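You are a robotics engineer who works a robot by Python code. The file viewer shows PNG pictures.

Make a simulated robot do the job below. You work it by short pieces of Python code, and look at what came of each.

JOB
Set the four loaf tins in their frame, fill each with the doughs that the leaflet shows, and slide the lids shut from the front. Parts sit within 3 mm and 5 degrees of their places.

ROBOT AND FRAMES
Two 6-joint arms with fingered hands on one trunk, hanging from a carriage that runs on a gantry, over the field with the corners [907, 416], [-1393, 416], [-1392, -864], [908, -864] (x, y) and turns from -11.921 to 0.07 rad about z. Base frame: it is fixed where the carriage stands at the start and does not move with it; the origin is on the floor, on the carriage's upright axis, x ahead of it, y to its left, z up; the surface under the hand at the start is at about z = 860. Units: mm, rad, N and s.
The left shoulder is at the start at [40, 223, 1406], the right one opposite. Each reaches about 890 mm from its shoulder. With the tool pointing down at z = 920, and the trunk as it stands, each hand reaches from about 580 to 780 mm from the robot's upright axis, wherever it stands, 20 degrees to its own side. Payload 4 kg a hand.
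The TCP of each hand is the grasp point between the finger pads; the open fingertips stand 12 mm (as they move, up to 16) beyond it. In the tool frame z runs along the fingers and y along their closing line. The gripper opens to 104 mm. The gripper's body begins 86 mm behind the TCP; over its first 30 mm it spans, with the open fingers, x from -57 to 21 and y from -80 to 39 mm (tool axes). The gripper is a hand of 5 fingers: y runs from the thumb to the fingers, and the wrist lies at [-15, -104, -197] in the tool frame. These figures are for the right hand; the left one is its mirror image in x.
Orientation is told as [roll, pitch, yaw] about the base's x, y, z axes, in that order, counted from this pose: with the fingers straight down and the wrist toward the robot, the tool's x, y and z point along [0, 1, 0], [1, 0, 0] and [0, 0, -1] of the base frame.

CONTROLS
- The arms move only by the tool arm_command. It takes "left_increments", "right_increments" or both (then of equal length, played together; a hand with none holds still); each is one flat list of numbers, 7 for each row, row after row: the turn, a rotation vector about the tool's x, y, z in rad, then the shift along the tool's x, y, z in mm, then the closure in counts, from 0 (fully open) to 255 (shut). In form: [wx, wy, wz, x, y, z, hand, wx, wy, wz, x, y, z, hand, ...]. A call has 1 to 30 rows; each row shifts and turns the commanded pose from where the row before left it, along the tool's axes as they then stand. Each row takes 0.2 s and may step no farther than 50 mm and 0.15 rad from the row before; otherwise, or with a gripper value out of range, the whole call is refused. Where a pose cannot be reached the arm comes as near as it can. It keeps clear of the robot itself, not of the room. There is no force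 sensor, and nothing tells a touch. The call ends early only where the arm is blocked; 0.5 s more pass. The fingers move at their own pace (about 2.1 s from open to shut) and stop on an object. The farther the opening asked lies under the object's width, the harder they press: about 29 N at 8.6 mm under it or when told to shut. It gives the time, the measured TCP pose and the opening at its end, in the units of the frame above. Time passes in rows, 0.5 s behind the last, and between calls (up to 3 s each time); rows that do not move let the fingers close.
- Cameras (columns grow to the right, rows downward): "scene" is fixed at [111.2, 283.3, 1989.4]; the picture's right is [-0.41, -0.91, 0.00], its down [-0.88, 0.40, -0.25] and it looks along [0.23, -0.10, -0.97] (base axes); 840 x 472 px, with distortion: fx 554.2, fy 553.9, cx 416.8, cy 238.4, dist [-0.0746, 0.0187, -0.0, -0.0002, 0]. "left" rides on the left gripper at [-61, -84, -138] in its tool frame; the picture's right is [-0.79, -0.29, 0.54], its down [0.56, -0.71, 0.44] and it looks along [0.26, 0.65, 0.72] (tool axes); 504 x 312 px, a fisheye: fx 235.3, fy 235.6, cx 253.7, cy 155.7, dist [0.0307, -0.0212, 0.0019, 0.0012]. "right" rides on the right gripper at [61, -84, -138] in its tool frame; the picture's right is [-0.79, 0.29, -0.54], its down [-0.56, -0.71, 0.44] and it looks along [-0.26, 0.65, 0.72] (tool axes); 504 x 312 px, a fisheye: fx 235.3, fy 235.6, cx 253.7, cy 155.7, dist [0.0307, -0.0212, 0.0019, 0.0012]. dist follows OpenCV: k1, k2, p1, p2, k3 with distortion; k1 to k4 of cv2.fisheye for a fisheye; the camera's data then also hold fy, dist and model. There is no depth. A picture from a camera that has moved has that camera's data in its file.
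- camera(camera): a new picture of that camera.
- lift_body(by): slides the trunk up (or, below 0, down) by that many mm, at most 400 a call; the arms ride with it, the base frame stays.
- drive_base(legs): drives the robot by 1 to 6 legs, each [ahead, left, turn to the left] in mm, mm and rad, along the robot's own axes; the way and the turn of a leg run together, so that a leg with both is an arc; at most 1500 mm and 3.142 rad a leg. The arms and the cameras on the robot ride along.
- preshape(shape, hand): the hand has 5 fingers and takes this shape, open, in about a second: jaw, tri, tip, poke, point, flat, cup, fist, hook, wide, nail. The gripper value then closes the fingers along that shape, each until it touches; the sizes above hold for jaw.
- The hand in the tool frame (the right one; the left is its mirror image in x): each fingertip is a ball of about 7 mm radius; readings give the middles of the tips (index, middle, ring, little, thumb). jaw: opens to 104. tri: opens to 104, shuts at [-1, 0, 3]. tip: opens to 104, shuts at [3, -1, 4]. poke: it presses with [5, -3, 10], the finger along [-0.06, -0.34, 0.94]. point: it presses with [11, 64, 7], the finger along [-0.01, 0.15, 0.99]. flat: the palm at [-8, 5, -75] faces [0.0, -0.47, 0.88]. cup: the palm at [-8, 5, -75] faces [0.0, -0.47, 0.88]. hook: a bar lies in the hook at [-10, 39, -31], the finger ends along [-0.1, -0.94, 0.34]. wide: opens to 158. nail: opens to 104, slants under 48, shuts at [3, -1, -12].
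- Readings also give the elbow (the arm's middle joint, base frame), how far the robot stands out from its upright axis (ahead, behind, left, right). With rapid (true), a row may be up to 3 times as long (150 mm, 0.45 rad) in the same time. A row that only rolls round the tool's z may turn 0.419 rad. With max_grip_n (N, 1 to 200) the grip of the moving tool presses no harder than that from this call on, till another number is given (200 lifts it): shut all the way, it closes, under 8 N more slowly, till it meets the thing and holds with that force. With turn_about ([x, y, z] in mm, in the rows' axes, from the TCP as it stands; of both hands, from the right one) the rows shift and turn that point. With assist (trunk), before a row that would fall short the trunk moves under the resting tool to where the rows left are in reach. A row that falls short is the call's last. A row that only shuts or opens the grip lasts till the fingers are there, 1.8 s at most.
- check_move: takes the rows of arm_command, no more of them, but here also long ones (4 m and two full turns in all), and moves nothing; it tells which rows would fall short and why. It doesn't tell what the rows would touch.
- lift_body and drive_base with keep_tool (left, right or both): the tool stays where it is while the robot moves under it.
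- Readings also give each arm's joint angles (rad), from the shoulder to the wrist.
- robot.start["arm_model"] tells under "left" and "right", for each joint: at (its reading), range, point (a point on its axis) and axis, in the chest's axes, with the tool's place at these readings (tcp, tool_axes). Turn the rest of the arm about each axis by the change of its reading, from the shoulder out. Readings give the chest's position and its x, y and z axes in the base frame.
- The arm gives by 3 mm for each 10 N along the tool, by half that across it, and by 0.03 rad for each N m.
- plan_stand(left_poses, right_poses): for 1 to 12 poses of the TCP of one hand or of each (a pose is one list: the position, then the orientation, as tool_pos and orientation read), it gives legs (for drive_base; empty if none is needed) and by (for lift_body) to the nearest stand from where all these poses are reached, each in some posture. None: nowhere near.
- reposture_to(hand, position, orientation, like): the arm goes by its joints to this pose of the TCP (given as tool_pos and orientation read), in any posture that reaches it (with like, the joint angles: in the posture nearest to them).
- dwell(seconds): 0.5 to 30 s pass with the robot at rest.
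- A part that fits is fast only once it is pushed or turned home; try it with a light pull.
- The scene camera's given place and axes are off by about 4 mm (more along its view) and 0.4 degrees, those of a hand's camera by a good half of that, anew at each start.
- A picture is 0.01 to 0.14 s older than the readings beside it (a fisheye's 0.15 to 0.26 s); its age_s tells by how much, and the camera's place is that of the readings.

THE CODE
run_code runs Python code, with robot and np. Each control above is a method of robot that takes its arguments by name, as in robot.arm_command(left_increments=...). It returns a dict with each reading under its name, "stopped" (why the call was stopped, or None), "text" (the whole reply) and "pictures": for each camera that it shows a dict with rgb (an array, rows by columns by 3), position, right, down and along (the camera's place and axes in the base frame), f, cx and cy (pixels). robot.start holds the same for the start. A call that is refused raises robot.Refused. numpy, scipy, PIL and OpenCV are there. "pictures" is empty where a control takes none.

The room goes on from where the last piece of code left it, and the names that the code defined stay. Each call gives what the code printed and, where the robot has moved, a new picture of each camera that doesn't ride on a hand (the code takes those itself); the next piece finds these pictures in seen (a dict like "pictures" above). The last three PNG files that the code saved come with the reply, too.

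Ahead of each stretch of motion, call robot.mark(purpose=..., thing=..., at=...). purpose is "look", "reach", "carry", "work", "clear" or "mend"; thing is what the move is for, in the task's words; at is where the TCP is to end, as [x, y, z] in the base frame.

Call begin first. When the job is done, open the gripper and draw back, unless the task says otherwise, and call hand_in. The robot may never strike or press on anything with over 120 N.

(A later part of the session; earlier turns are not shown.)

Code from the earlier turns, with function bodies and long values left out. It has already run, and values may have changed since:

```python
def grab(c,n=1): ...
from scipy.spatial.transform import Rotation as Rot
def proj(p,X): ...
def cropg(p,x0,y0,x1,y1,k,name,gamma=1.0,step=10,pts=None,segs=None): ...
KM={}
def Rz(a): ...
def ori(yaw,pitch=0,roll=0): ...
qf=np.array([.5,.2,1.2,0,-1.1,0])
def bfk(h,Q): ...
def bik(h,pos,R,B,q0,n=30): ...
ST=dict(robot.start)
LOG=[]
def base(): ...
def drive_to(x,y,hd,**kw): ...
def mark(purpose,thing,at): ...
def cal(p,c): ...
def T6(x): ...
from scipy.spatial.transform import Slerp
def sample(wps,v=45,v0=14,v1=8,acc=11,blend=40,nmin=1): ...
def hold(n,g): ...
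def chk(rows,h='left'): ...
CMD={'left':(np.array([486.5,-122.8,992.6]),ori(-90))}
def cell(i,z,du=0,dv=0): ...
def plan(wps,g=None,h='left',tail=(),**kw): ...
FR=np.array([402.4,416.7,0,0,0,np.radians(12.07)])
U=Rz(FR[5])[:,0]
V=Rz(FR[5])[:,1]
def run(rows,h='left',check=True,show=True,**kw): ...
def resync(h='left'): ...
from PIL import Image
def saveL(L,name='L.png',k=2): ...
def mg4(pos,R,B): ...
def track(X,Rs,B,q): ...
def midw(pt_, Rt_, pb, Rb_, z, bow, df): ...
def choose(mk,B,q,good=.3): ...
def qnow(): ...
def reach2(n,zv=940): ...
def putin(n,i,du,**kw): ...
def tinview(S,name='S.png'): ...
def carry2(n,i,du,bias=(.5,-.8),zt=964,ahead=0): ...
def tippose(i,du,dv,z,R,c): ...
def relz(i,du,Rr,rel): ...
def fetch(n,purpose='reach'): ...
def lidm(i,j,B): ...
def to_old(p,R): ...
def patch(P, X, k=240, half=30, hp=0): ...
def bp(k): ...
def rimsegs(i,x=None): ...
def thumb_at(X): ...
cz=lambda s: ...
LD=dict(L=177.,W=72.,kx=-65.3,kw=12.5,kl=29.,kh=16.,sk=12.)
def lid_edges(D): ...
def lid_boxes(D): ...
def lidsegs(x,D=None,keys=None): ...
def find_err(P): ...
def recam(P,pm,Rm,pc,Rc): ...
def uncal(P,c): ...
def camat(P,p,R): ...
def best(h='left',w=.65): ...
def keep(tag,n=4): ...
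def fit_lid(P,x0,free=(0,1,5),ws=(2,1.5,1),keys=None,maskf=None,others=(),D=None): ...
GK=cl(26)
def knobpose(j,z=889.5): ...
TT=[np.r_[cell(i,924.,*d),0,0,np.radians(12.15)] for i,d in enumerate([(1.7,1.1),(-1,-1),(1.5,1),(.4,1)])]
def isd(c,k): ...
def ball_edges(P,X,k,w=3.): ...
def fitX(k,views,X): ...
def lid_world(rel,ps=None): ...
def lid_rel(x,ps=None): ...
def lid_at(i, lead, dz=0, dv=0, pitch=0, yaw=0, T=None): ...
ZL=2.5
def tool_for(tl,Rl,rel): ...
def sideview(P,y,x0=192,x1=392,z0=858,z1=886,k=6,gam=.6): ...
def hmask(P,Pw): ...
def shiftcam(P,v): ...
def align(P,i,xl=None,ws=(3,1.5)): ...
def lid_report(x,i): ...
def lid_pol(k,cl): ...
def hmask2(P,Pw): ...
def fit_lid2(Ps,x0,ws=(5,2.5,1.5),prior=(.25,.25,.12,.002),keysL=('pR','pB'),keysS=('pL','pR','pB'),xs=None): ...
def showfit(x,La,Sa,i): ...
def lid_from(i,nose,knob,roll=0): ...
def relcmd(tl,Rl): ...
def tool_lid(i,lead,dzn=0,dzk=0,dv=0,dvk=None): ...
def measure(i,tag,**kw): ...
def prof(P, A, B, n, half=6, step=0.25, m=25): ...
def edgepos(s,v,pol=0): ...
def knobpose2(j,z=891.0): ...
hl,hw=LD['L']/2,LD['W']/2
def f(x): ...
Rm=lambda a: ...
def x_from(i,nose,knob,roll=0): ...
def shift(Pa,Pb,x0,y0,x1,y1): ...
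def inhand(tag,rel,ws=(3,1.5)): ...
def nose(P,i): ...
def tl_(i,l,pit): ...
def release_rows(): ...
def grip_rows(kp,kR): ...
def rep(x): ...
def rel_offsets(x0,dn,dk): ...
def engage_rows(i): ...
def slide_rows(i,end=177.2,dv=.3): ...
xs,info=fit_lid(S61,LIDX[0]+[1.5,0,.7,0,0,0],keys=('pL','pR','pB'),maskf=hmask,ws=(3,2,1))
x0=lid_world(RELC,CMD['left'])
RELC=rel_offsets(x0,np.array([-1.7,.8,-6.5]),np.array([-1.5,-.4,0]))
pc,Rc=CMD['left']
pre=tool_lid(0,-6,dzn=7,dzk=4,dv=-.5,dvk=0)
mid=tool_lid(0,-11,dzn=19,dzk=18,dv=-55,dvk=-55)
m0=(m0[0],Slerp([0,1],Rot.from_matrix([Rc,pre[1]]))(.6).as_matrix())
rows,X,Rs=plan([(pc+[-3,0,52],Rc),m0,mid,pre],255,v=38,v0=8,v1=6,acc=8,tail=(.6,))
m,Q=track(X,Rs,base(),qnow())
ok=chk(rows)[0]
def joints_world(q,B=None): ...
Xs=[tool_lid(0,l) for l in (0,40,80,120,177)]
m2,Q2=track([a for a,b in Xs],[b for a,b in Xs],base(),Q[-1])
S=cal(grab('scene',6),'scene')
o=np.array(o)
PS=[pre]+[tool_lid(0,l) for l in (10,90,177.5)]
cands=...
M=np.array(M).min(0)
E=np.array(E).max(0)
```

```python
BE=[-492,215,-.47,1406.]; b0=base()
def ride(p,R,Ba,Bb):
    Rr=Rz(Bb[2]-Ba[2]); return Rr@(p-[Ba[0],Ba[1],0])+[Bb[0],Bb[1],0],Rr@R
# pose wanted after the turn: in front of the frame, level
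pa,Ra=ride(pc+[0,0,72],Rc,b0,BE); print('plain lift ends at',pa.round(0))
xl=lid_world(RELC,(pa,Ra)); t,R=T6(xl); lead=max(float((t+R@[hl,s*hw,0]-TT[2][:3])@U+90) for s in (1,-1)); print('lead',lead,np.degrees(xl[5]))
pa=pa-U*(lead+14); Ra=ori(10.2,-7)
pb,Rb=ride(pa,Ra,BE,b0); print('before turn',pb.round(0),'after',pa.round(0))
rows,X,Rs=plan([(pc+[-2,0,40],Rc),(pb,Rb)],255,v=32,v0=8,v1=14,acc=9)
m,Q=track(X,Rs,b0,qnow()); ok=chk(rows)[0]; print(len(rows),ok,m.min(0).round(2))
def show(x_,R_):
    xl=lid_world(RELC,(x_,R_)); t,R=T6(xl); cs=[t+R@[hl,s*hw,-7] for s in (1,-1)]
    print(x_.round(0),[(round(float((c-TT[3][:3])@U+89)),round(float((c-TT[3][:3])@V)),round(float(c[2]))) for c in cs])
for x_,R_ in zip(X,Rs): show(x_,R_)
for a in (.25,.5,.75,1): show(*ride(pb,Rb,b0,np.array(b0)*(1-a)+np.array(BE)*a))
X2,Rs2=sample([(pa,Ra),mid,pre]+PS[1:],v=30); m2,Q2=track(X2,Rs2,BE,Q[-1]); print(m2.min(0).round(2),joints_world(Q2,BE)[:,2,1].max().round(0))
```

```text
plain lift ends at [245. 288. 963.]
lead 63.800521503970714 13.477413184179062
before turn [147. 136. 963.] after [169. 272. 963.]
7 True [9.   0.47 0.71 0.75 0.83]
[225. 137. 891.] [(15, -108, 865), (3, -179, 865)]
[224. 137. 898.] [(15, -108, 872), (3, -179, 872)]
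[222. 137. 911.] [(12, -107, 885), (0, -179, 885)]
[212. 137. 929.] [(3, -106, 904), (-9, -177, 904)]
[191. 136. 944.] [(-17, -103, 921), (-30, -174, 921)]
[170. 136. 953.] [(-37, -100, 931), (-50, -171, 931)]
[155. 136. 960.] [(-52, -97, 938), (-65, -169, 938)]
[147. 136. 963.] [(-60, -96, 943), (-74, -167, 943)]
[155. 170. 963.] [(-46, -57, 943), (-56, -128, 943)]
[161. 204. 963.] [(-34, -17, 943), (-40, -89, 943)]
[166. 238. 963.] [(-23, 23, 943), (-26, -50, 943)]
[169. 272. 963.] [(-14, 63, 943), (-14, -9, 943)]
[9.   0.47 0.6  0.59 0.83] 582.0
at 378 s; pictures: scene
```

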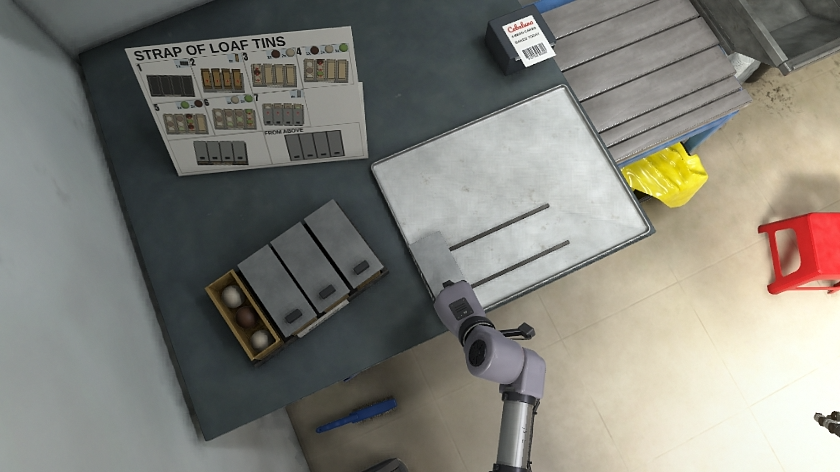

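```python
mark('carry','lid',pre[0])
r=run(rows)
r=drive_to(*BE[:3]); resync(); print(base(),CMD['left'][0].round(1),ST['left_fingertips'])
L=keep('lid0_lifted',5); S62=cal(grab('scene',10),'scene')
x0=lid_world(RELC,CMD['left']); t0,R0=T6(x0); kn=t0+R0@[LD['kx'],0,0]
for Ps,pr in (([L,S62],(1,1,.12,.002)),([L],(.2,.5,.12,.002))):
    x,info=fit_lid2(Ps,x0,prior=pr,ws=(7,3.5,1.5)); rep(x); print(info)
    if len(Ps)==2: xx=x
cropg(L,150,30,400,280,4,'L.png',step=0,segs=lidsegs(xx,keys=('p','kt')))
c=proj(S62,x0[:3]); cropg(S62,int(c[0])-70,int(c[1])-70,int(c[0])+70,int(c[1])+70,7,'S.png',step=0,segs=lidsegs(xx,keys=('p',)))
```

```text
t 380.1 L [145.4, 135.6, 964.5] [ 0.34 -6.99 -1.03] w 13.0 q [ 0.237  0.009  1.562 -0.461 -1.185  0.684]
   rows 7 meas-cmd [-1.4 -0.1  1.3] [ 0.34  0.   -0.07]
t 381.5 L [168.0, 272.2, 963.4] [ 0.06 -6.99 10.14] w 12.7 q [ 0.237  0.01   1.56  -0.459 -1.187  0.686]
[-493.2, 219.9, -0.466, 1407.0] [168.3 272.1 963.3] [[-7.4, 13.0, 2.9], [9.9, 13.6, 2.2], [27.1, -4.6, -65.4], [42.9, -7.2, -69.8], [-0.4, -10.4, 0.9]]
nose [-0.3 -0.   5.4] knob [-0.2 -0.3 -0. ]
[{'pR': (45, -0.25), 'pB': (16, -0.07)}, {'pL': (34, 0.05), 'pR': (36, 0.06), 'pB': (28, 0.04)}]
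nose [ 0.2 -1.5  5.3] knob [ 0.2 -0.2  0. ]
[{'pR': (45, 0.01), 'pB': (17, 0.01)}]
at 382 s; pictures: scene, L.png, S.png
```

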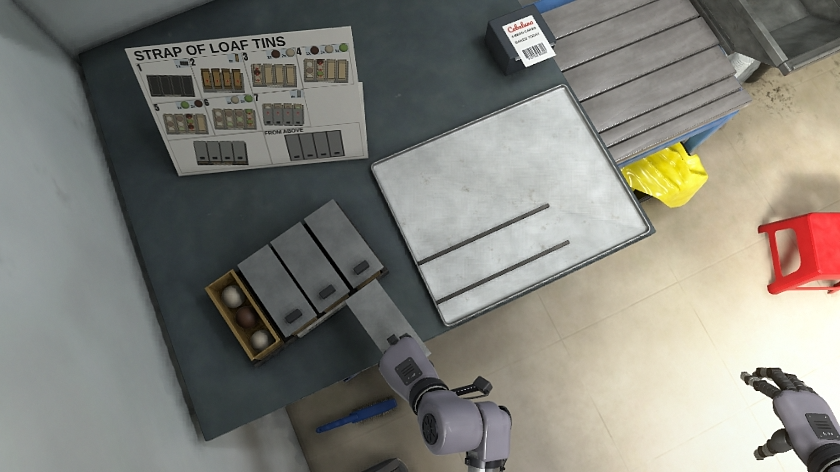

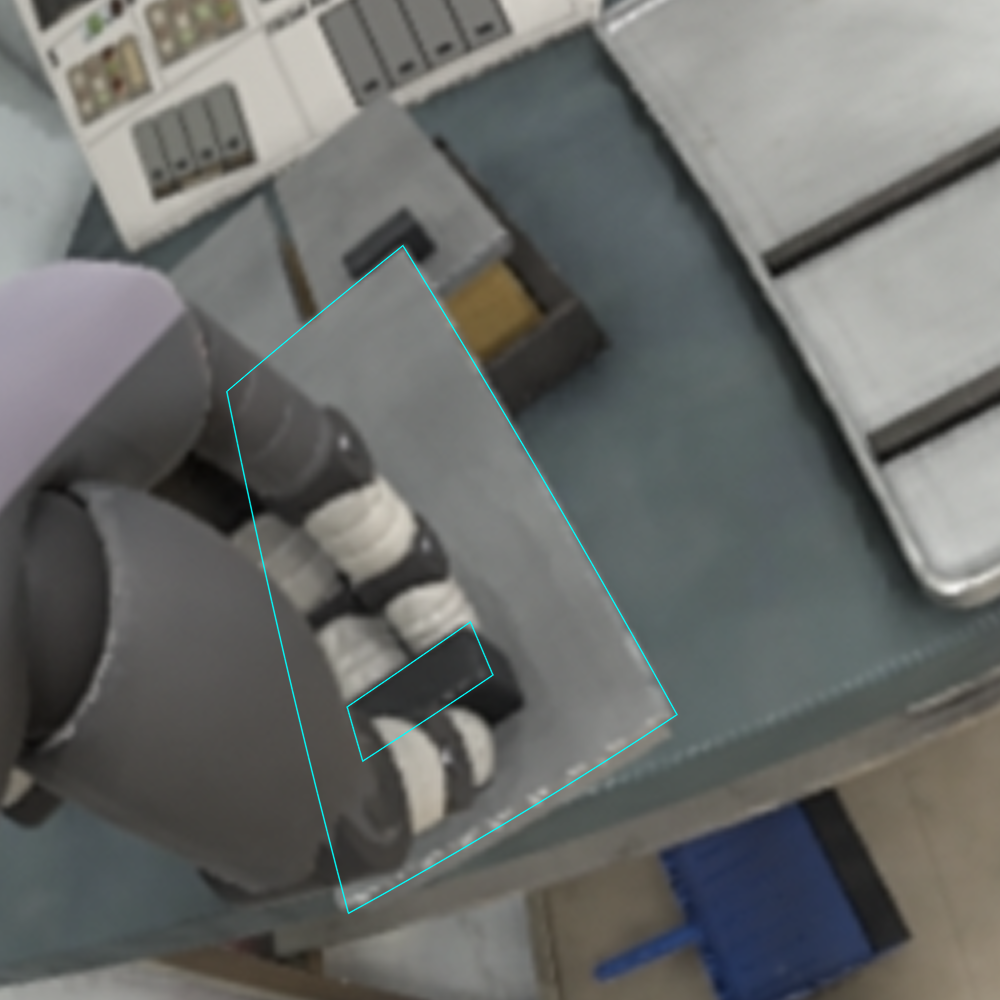

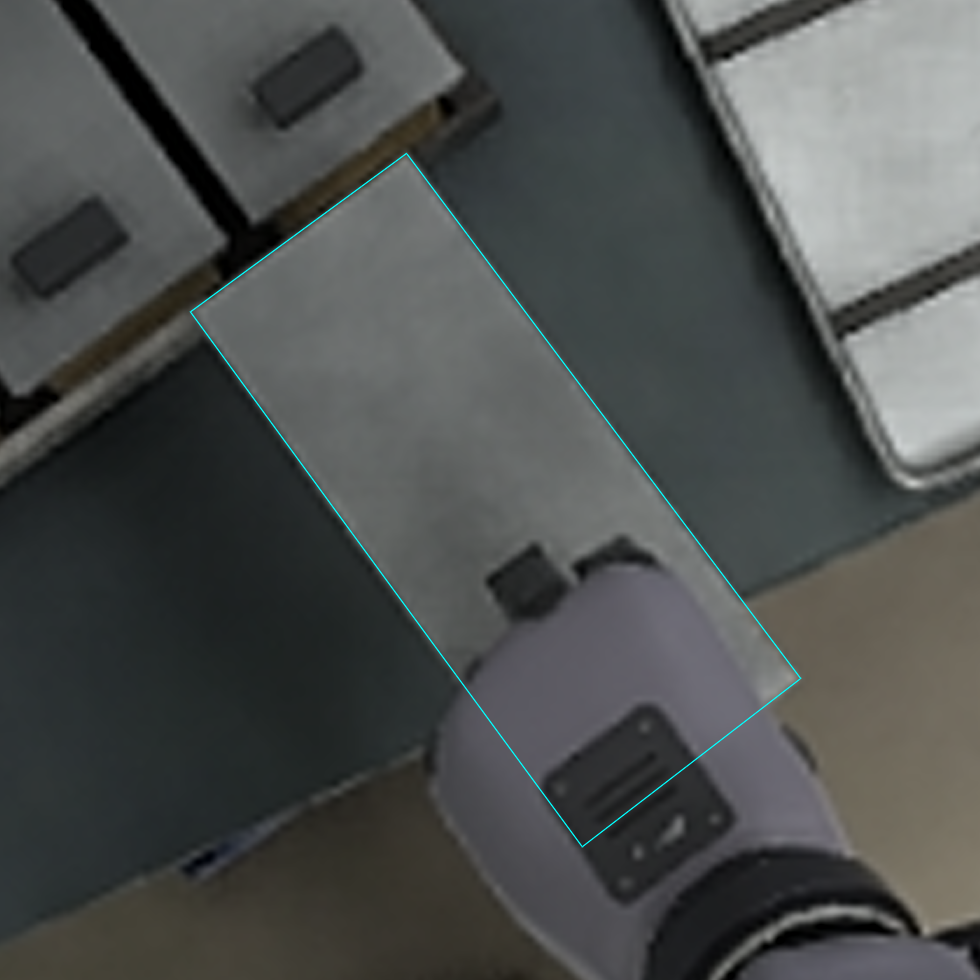

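```python
RELC=rel_offsets(x0,np.array([-.2,0,4.6]),np.array([-.2,-.2,0]))
pre=tool_lid(0,-5,dzn=6,dzk=4,dv=-.2,dvk=0); mid=tool_lid(0,-10,dzn=19,dzk=18,dv=-55,dvk=-55)
rows,X,Rs=plan([mid,pre],255,v=38,v0=10,v1=6,acc=9,tail=(.6,))
m,Q=track(X,Rs,base(),qnow()); ok=chk(rows)[0]; ey=joints_world(Q)[:,2,1].max(); print(len(rows),ok,m.min(0).round(2),ey)
clear=[]
for x_,R_ in zip(X,Rs):
    xl=lid_world(RELC,(x_,R_)); t,R=T6(xl); cs=[t+R@[hl,s*hw,-7] for s in (1,-1)]
    o=[(round(float((c-TT[2][:3])@U+90)),round(float((c-TT[2][:3])@V)),round(float(c[2]))) for c in cs]; clear+=[a<-1 or z>932 for a,_,z in o]
print(clear)
if ok and all(clear) and m.min()>.2 and ey<615:
    mark('carry','lid',pre[0]); r=run(rows+hold(1,255)); print(ST['left_fingertips'],ST['left_elbow'])
    xx,La,Sa=measure(0,'lid0_pre_tin',ws=(6,3,1.5))
```

```text
11 True [9.   0.44 1.24 0.88 0.8 ] 586.9609448474334
[True, True, True, True, True, True, True, True, True, True, True, True, True, True, True, True, True, True, True, True, True, True, False, False]
at 382 s; pictures: scene
```

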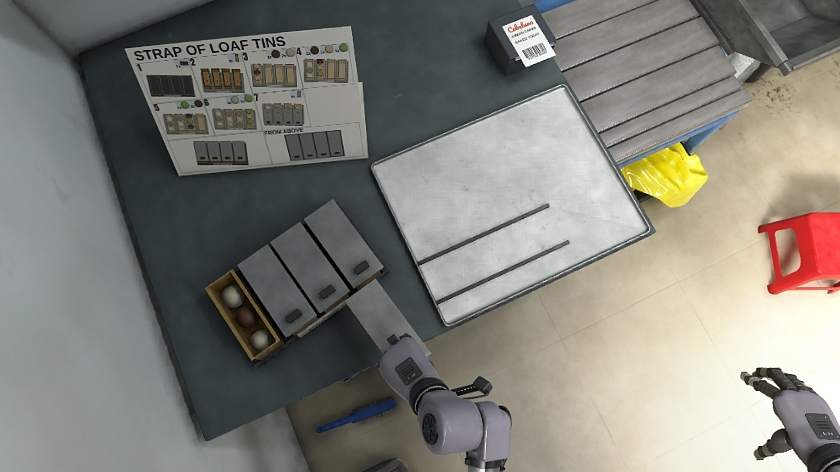

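```python
mark('carry','lid',pre[0]); r=run(rows+hold(1,255)); print(ST['left_fingertips'],ST['left_elbow'])
xx,La,Sa=measure(0,'lid0_pre_tin',ws=(6,3,1.5))
```

```text
t 384.2 L [137.3, 483.1, 941.7] [ 0.   -6.13  9.68] w 11.7 q [-0.201  0.635  1.775  0.037 -1.025  0.939]
   rows 12 meas-cmd [ 0.5 -0.6 -1.2] [-0.11  0.31 -0.11]
[[-7.1, 11.9, 3.0], [10.6, 12.4, 2.9], [27.1, -4.6, -65.4], [42.9, -7.2, -69.8], [0.5, -10.4, 1.9]] [-285.2, 590.0, 1128.7]
align L [-0.21  0.01] {'rimoL': (34, -0.01), 'rimiL': (39, -0.2), 'rimuR': (46, 0.13), 'rimoB': (21, -0.02)}
align S [-0.001  0.003] {'rimoL': (57, 0.1), 'rimiL': (56, -0.2), 'rimuR': (57, 0.1), 'rimoB': (22, -0.0)}
nose (lead,dv,dz) [-5.  -0.2  6. ] knob [-158.8   -0.     4. ] roll,pitch,yaw [ 0.   -0.75 -0.07]
nose (lead,dv,dz) [-5.7 -1.2  6.5] knob [-159.4    0.     4. ] roll,pitch,yaw [ 0.07 -0.94 -0.45]
[{'pR': (45, 0.02), 'pB': (21, 0.0)}, {'pL': (34, 0.32), 'pR': (70, -0.18), 'pB': (28, 0.0)}]
nose (lead,dv,dz) [-5.8 -1.   7.5] knob [-159.6   -0.2    4. ] roll,pitch,yaw [ 0.05 -1.29 -0.3 ]
nose (lead,dv,dz) [-5.  -1.7  6.2] knob [-158.8    0.1    4. ] roll,pitch,yaw [ 0.01 -0.8  -0.69]
at 384 s; pictures: scene, L.png, S.png
```

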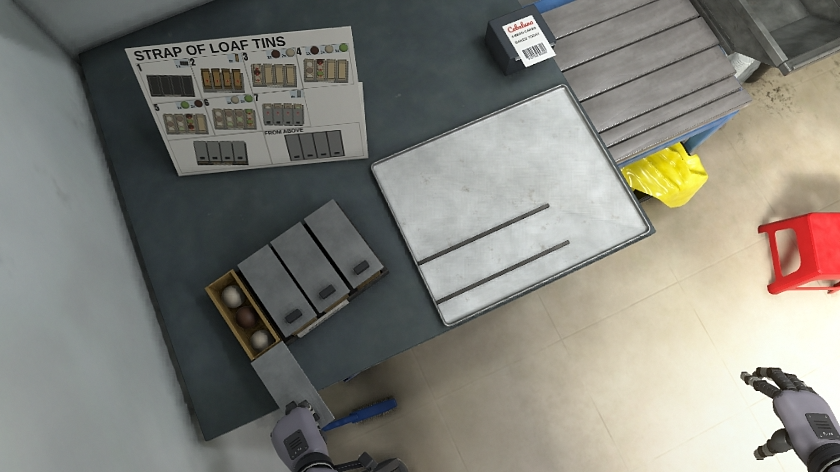

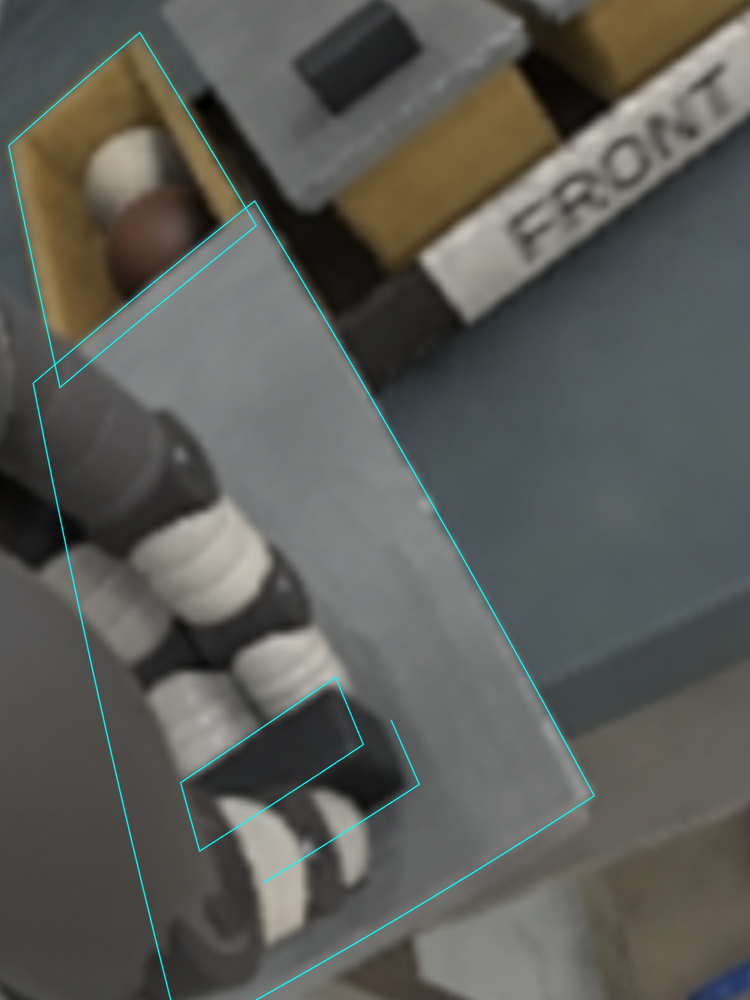

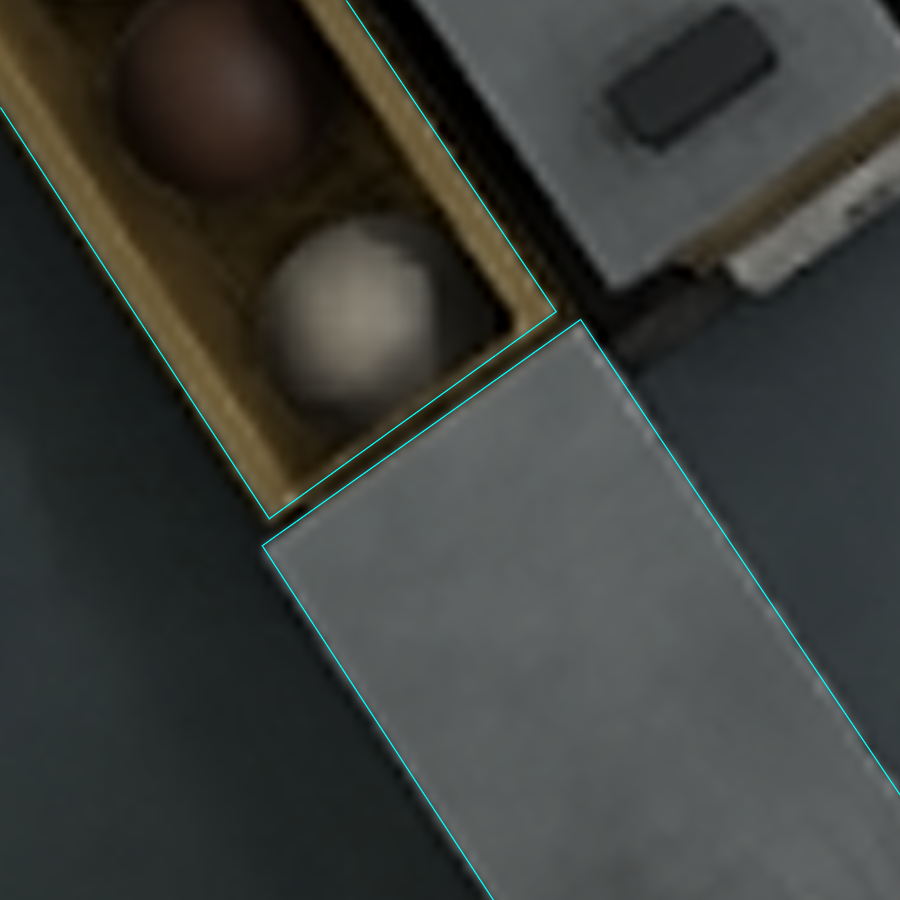

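```python
RELC=relcmd(*lid_from(0,(-5.7,-.9,5.7),(-159.4,0,4)))
rows=engage_rows(0)
mark('work','lid',tool_lid(0,176)[0])
r=run(rows+hold(1,255))
print(ST['left_fingertips'])
xx,La,Sa=measure(0,'lid0_engage',ws=(4,2.5,1.5)); print(inhand('lid0_pre_tin',RELC),inhand('lid0_engage',RELC))
```

```text
t 386.3 L [159.8, 488.4, 939.1] [ 0.23 -5.5  10.03] w 11.7 q [-0.122  0.627  1.689  0.07  -1.016  0.881]
   rows 9 meas-cmd [1.6 0.1 0. ] [ 0.19  0.09 -0.08]
[[-7.1, 11.9, 3.0], [10.6, 12.4, 2.9], [27.1, -4.6, -65.4], [42.9, -7.2, -69.8], [0.5, -10.4, 1.9]]
align L [-0.32 -0.03] {'rimoL': (28, 0.07), 'rimiL': (37, -0.12), 'rimuR': (46, 0.11), 'rimoB': (21, -0.01)}
align S [0.001 0.001] {'rimoL': (51, 0.11), 'rimiL': (51, -0.19), 'rimuR': (51, 0.11), 'rimoB': (22, -0.0)}
nose (lead,dv,dz) [16.  -0.  -0.6] knob [-137.8   -0.     0.1] roll,pitch,yaw [0.   0.26 0.  ]
nose (lead,dv,dz) [17.   0.1  0.7] knob [-136.8    0.6    0.1] roll,pitch,yaw [ 0.06 -0.21 -0.19]
[{'pR': (44, -0.02), 'pB': (21, 0.0)}, {'pL': (31, 0.52), 'pR': (70, -0.08), 'pB': (28, -0.1)}]
nose (lead,dv,dz) [15.5 -0.7  7.9] knob [-138.1    0.4    0.1] roll,pitch,yaw [ 0.04 -2.89 -0.41]
nose (lead,dv,dz) [16.1 -0.5  1.1] knob [-137.7    0.7    0.1] roll,pitch,yaw [ 0.   -0.37 -0.44]
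(array([ 0.15, -1.03,  2.44]), [{'pR': (45, 0.0), 'pB': (21, -0.01)}]) (array([ 0.16, -1.52,  2.74]), [{'pR': (44, 0.01), 'pB': (21, -0.02)}])
at 386 s; pictures: scene, L.png, S.png
```

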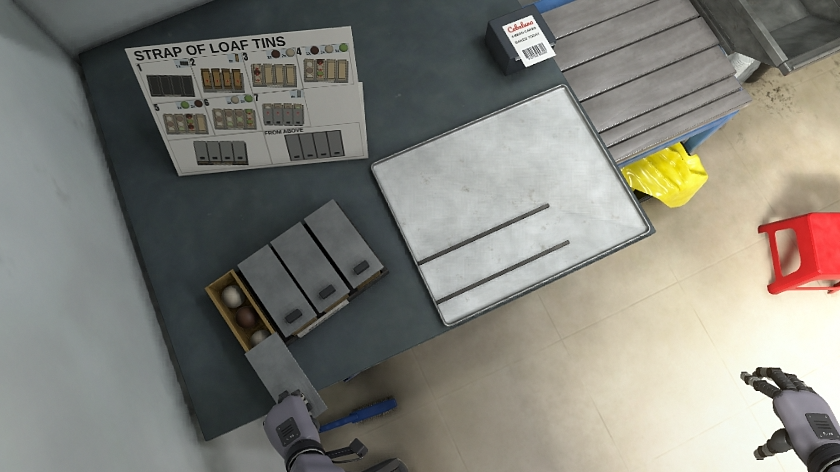

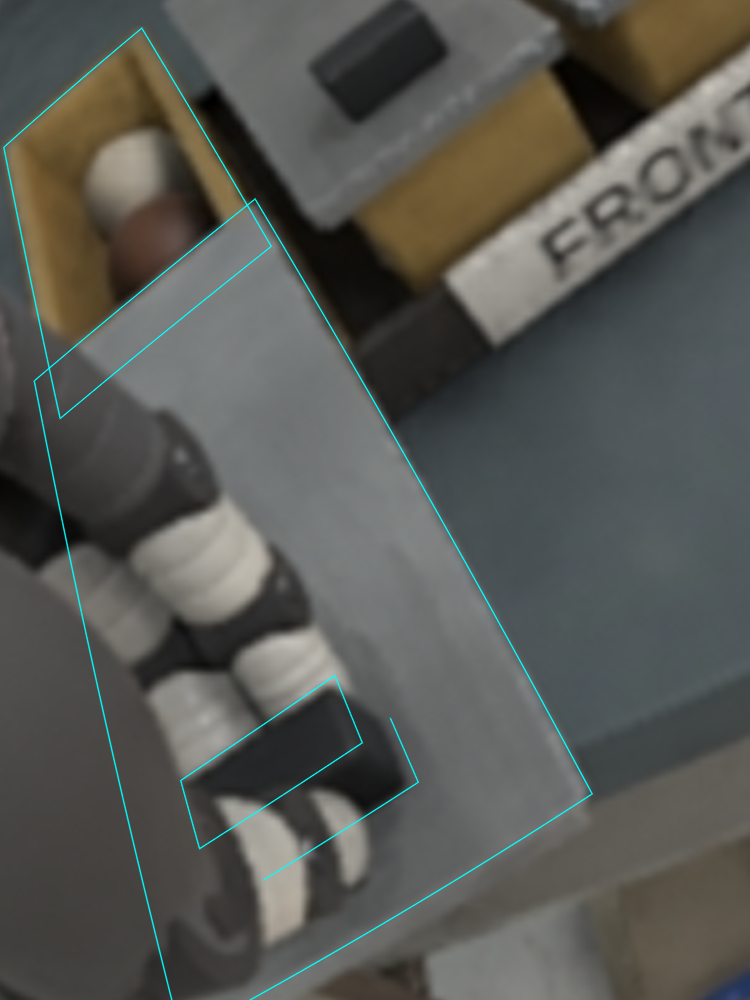

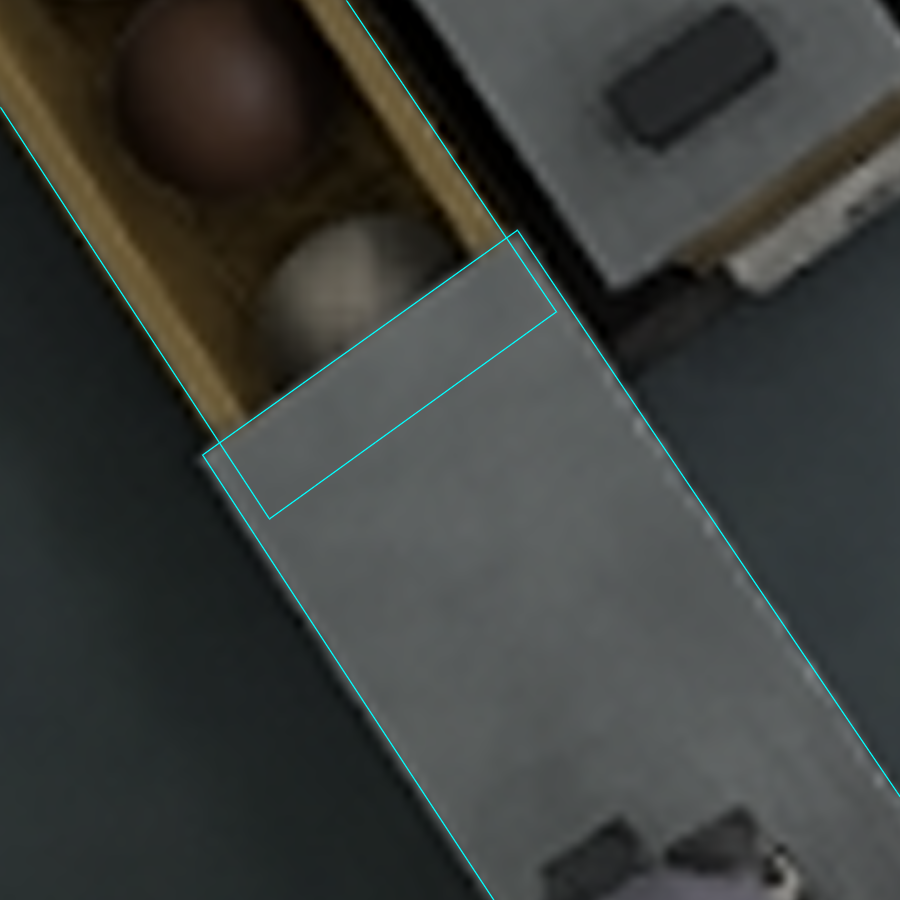

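```python
rows=slide_rows(0,177.0,dv=0); ok=chk(rows)[0]; print(len(rows),ok); assert ok
mark('work','lid',tool_lid(0,177)[0])
r=run(rows+hold(1,255))
print(ST['left_fingertips'])
L=keep('lid0_home',4); S63=cal(grab('scene',10),'scene')
print('nose vs cell',[round(float(nose(S63,i)+(TT[i][:3]-cell(i,924.))@U),2) for i in range(4)])
saveL(L); cropg(S63,195,190,395,375,5,'S.png',gamma=.8,step=0)
```

```text
13 True
t 389.2 L [313.3, 521.2, 939.1] [-0.17 -5.44 10.14] w 12.5 q [ 0.499  0.553  0.895  0.185 -0.784  0.445]
   rows 14 meas-cmd [-2.3 -0.8  0. ] [-0.26  0.3  -0.07]
[[-6.7, 11.3, 3.8], [10.3, 11.0, 2.3], [27.1, -4.6, -65.4], [42.9, -7.2, -69.8], [0.5, -11.0, 1.8]]
nose vs cell [0.35, 0.06, 0.26, 0.15]
at 389 s; pictures: scene, L.png, S.png
```

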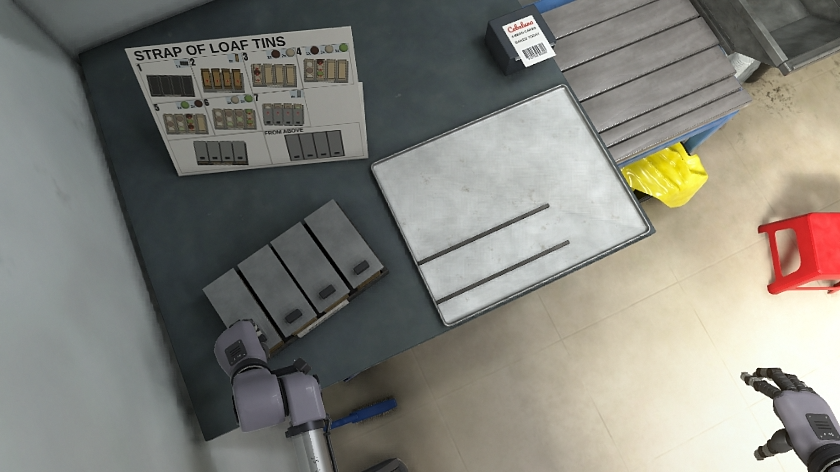

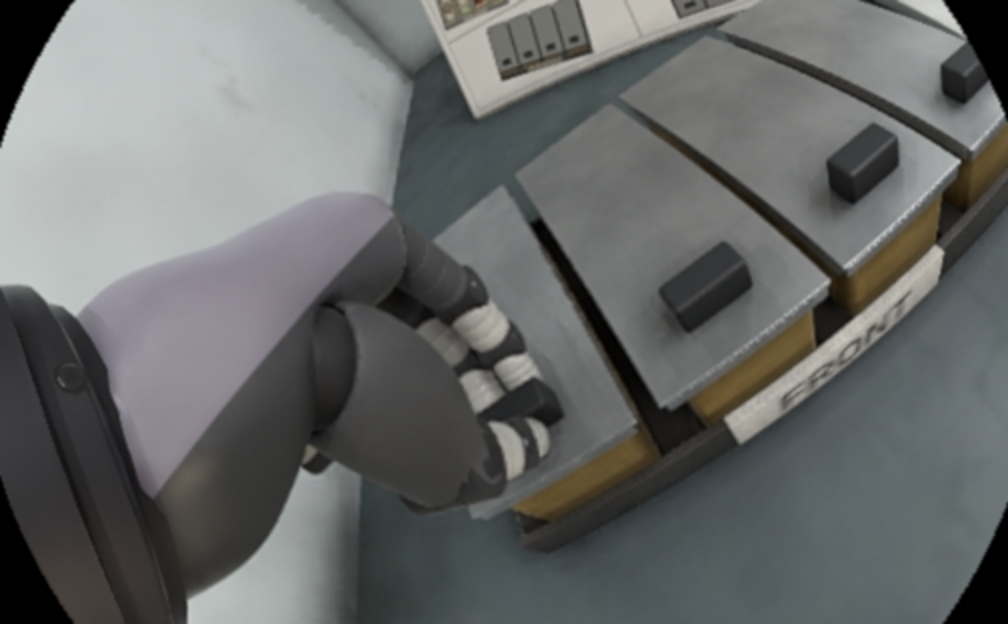

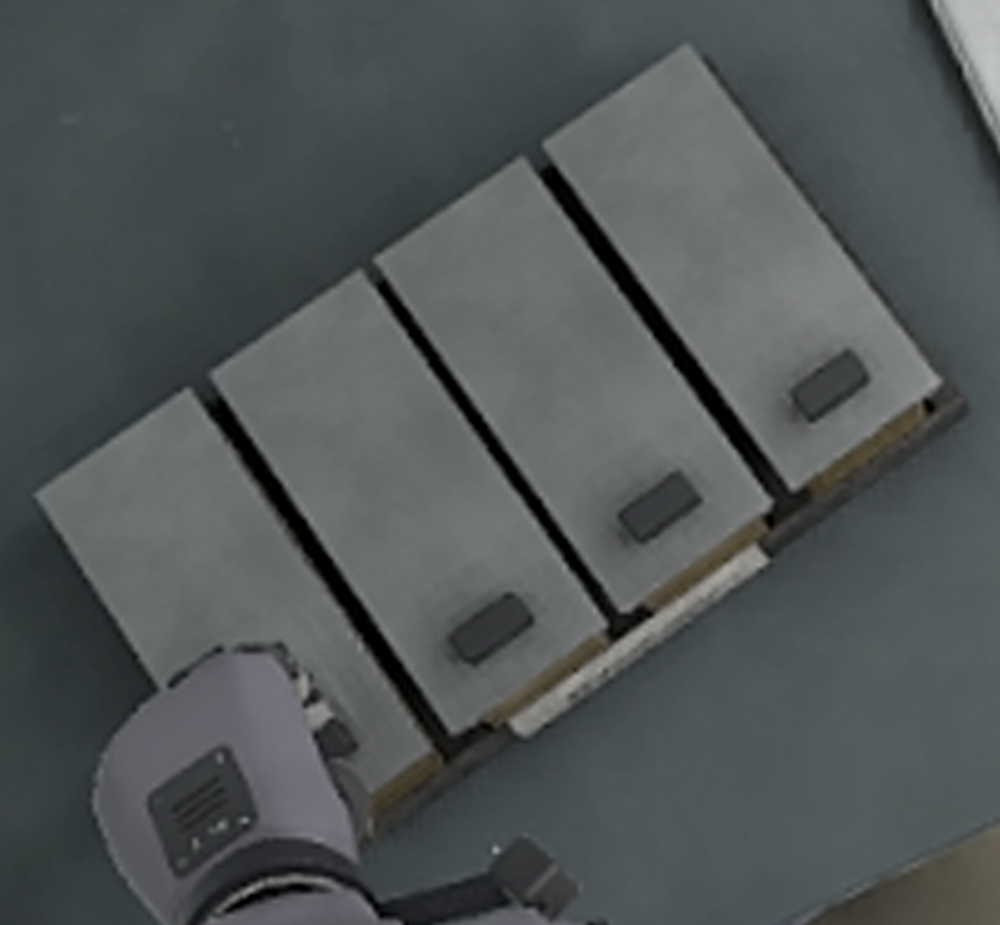

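```python
end=np.array([150,370,1040.])
mark('clear','lid',end)
r=run(release_rows())
pc,Rc=CMD['left']
rows,X,Rs=plan([(pc+[0,0,45],Rc),(end,ori(0,-5))],lambda i,n,x: GK if x[2]<965 else 0,v0=10,v1=10)
m,Q=track(X,Rs,base(),qnow()); ok=chk(rows)[0]; ey=joints_world(Q)[:,2,1].max(); print(len(rows),ok,m.min(0).round(2),ey,[r_[6] for r_ in rows])
assert ok and ey<620
r=run(rows+hold(1,0))
print(ST['left_gripper_width'],ST['right_gripper_width'])
L=keep('final',5); S64=cal(grab('scene',12),'scene')
for i in range(4):
    c=cell(i,924.+ZL); x0=np.r_[c,0,0,FR[5]]
    x,info=fit_lid(S64,x0,keys=('pL','pR','pB','pF'),ws=(2,1.5,1)); d=x[:3]-c; print(i,'u',round(d@U,1),'v',round(d@V,1),'yaw',round(np.degrees(x[5]-FR[5]),2),info)
saveL(L); cropg(S64,195,190,395,375,5,'S.png',gamma=.8,step=0)
cropg(S64,120,20,375,185,4,'leaf.png',step=0)
```

```text
t 390.1 L [314.7, 521.9, 942.8] [ 0.   -5.79 10.2 ] w 18.8 q [ 0.494  0.555  0.909  0.182 -0.787  0.452]
   rows 2 meas-cmd [ 0.1  0.1 -0.1] [-0.03 -0.01 -0.  ]
10 True [9.   1.23 0.59 0.63 1.14] 522.2143207899455 [191, 0, 0, 0, 0, 0, 0, 0, 0, 0]
t 392.8 L [150.1, 369.3, 1040.0] [-0.34 -5.1   0.23] w 103.8 q [ 0.089  0.422  1.962  0.049 -1.403  0.586]
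   rows 11 meas-cmd [ 0.1 -0.7  0. ] [-0.34 -0.1   0.2 ]
103.8 103.4
0 u 0.0 v 2.1 yaw -0.05 {'pL': (59, 0.15), 'pR': (55, -0.45), 'pB': (24, -0.09), 'pF': (24, 0.16)}
1 u -0.3 v 0.1 yaw 0.03 {'pL': (59, 0.2), 'pR': (59, -0.2), 'pB': (24, -0.2), 'pF': (24, 0.3)}
2 u -0.1 v 1.4 yaw 0.05 {'pL': (59, 0.1), 'pR': (59, -0.1), 'pB': (24, -0.19), 'pF': (24, 0.26)}
3 u -0.2 v 0.4 yaw 0.03 {'pL': (59, 0.1), 'pR': (59, -0.09), 'pB': (24, -0.2), 'pF': (24, 0.2)}
at 393 s; pictures: scene, L.png, S.png, leaf.png
```

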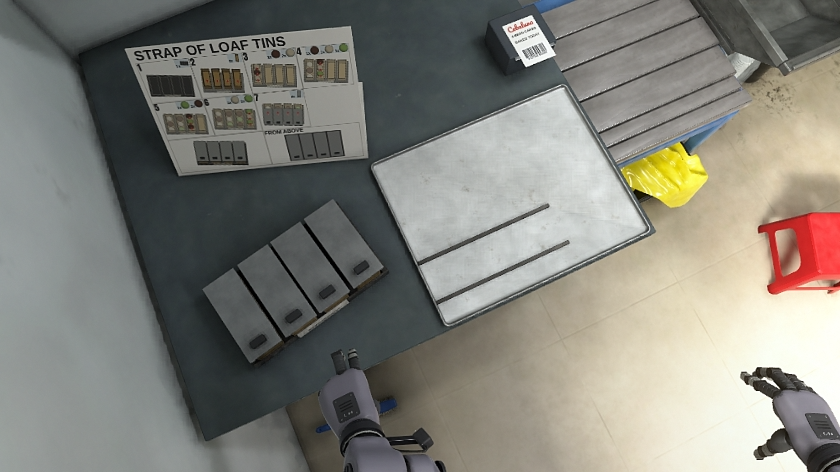

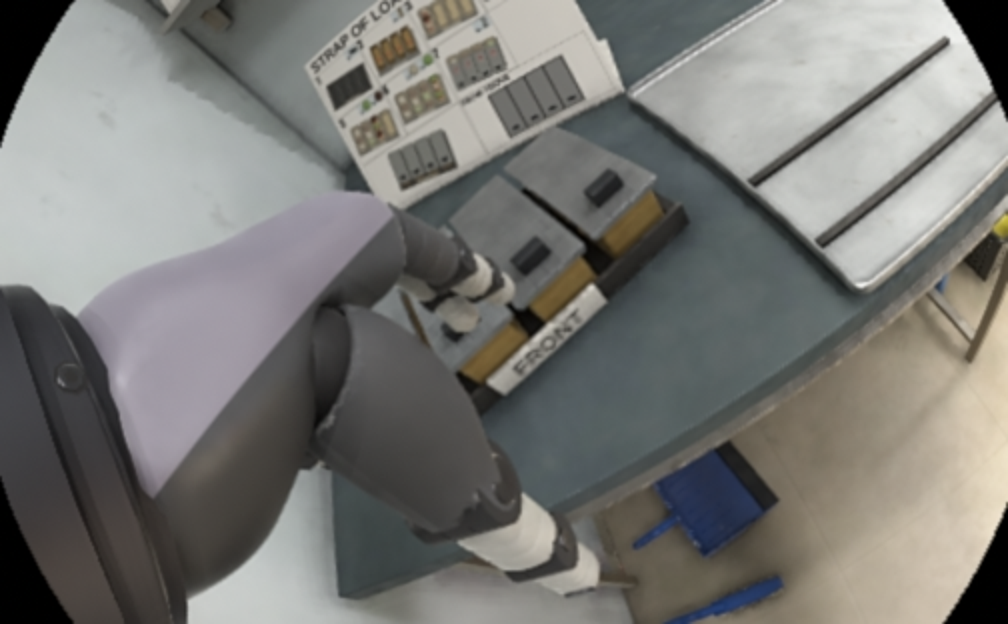

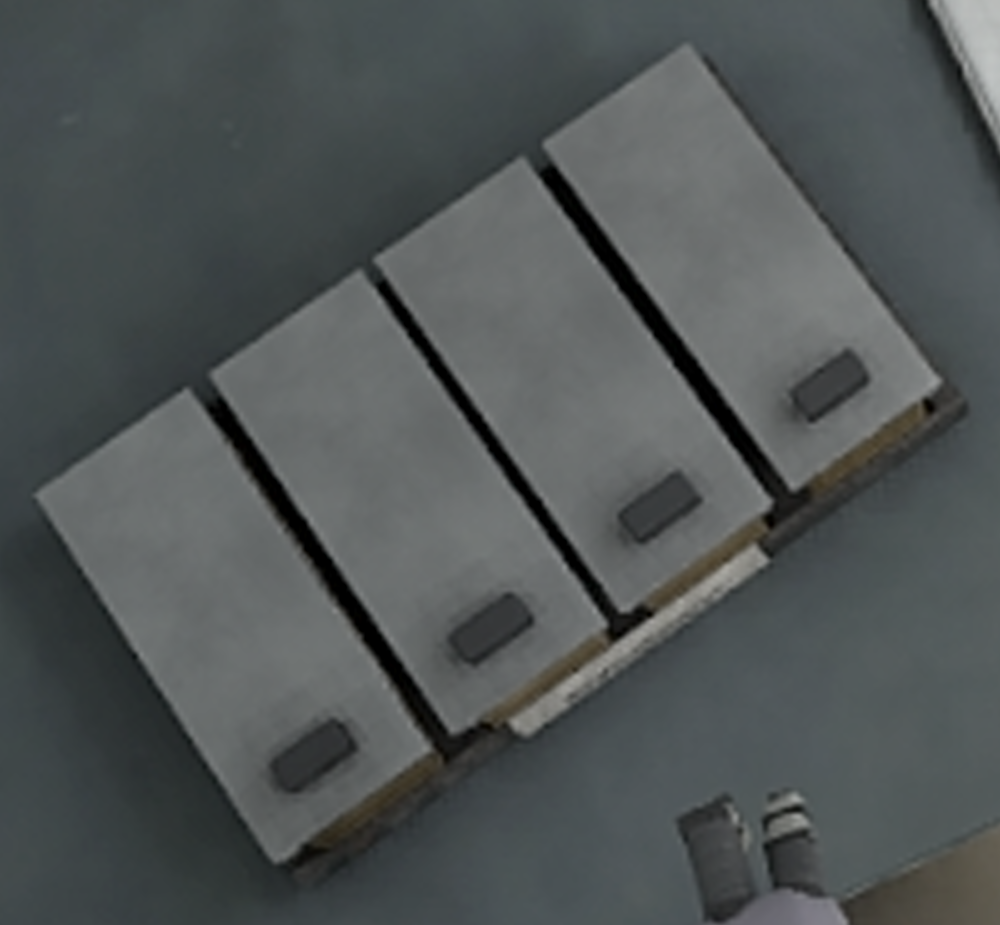

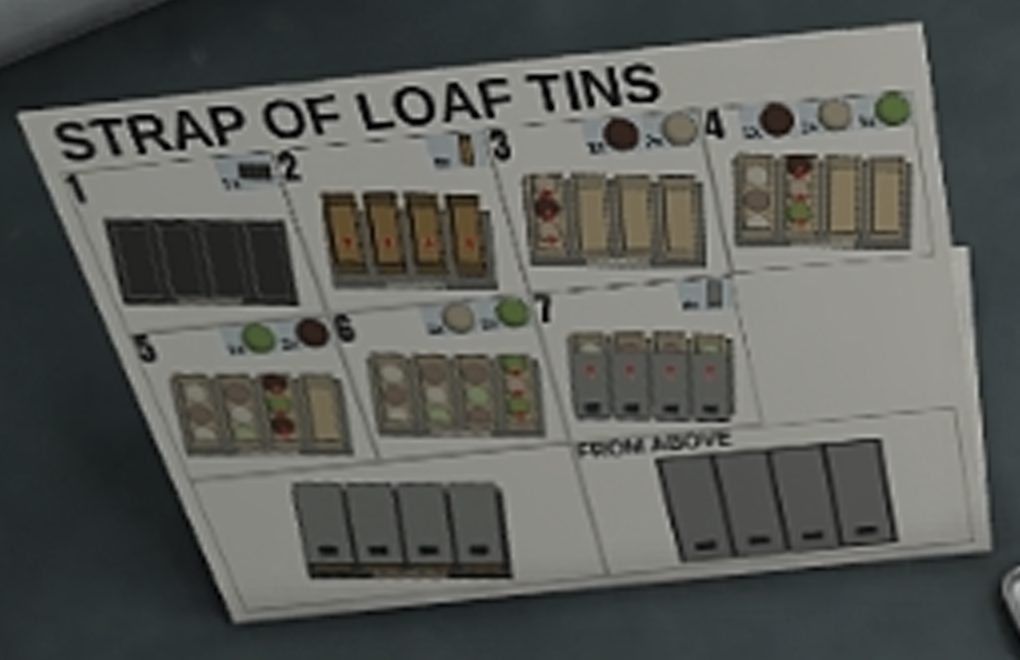

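```python
A=robot.start['pictures']['scene']['rgb'].astype(np.float32); B=S64['rgb'].astype(np.float32)
Image.fromarray(np.vstack([A,B]).astype(np.uint8)).save('cmp.png')
P0={'rgb':A};
for nm,bx in (('leaflet',(120,20,375,185)),('tray corner',(600,170,680,250)),('box',(480,0,565,80)),('frame corner',(378,262,394,284))):
    print(nm,shift(P0,S64,*bx))
```

```text
leaflet (array([-0.  ,  0.04], dtype=float32), 0.966)
tray corner (array([-0.85,  0.12], dtype=float32), 0.33)
box (array([0.07, 0.05], dtype=float32), 0.96)
frame corner (array([ 1.49, -0.09], dtype=float32), 0.368)
at 393 s; pictures: cmp.png
```

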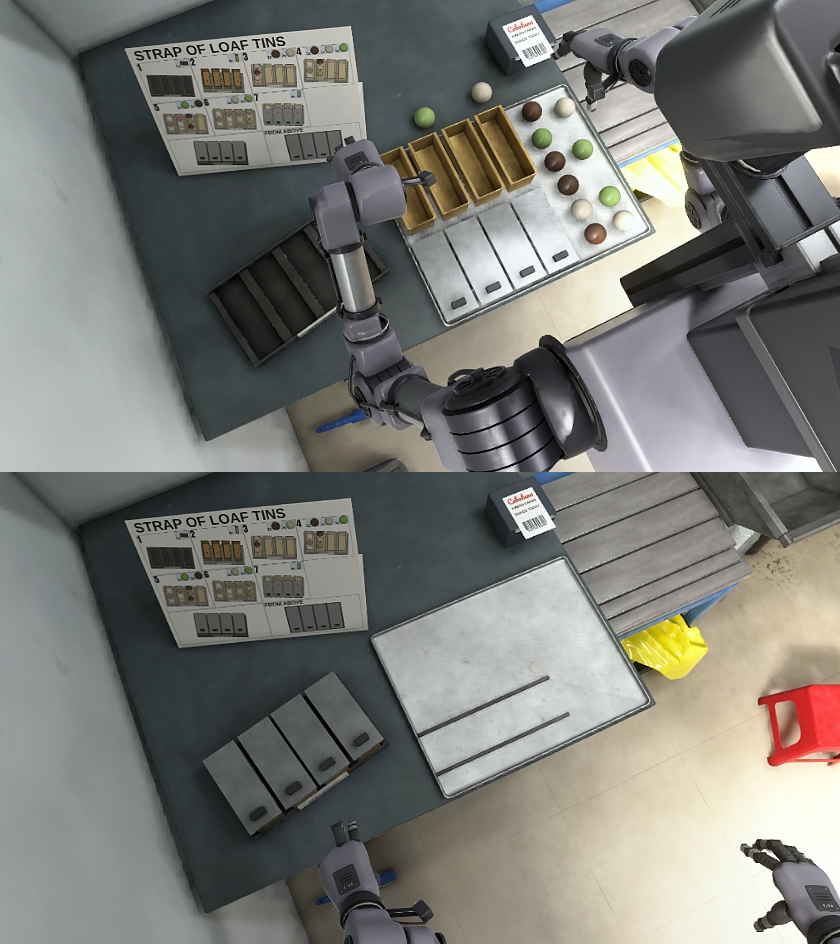

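Request:
hand_in()

```text
Handed in.
```

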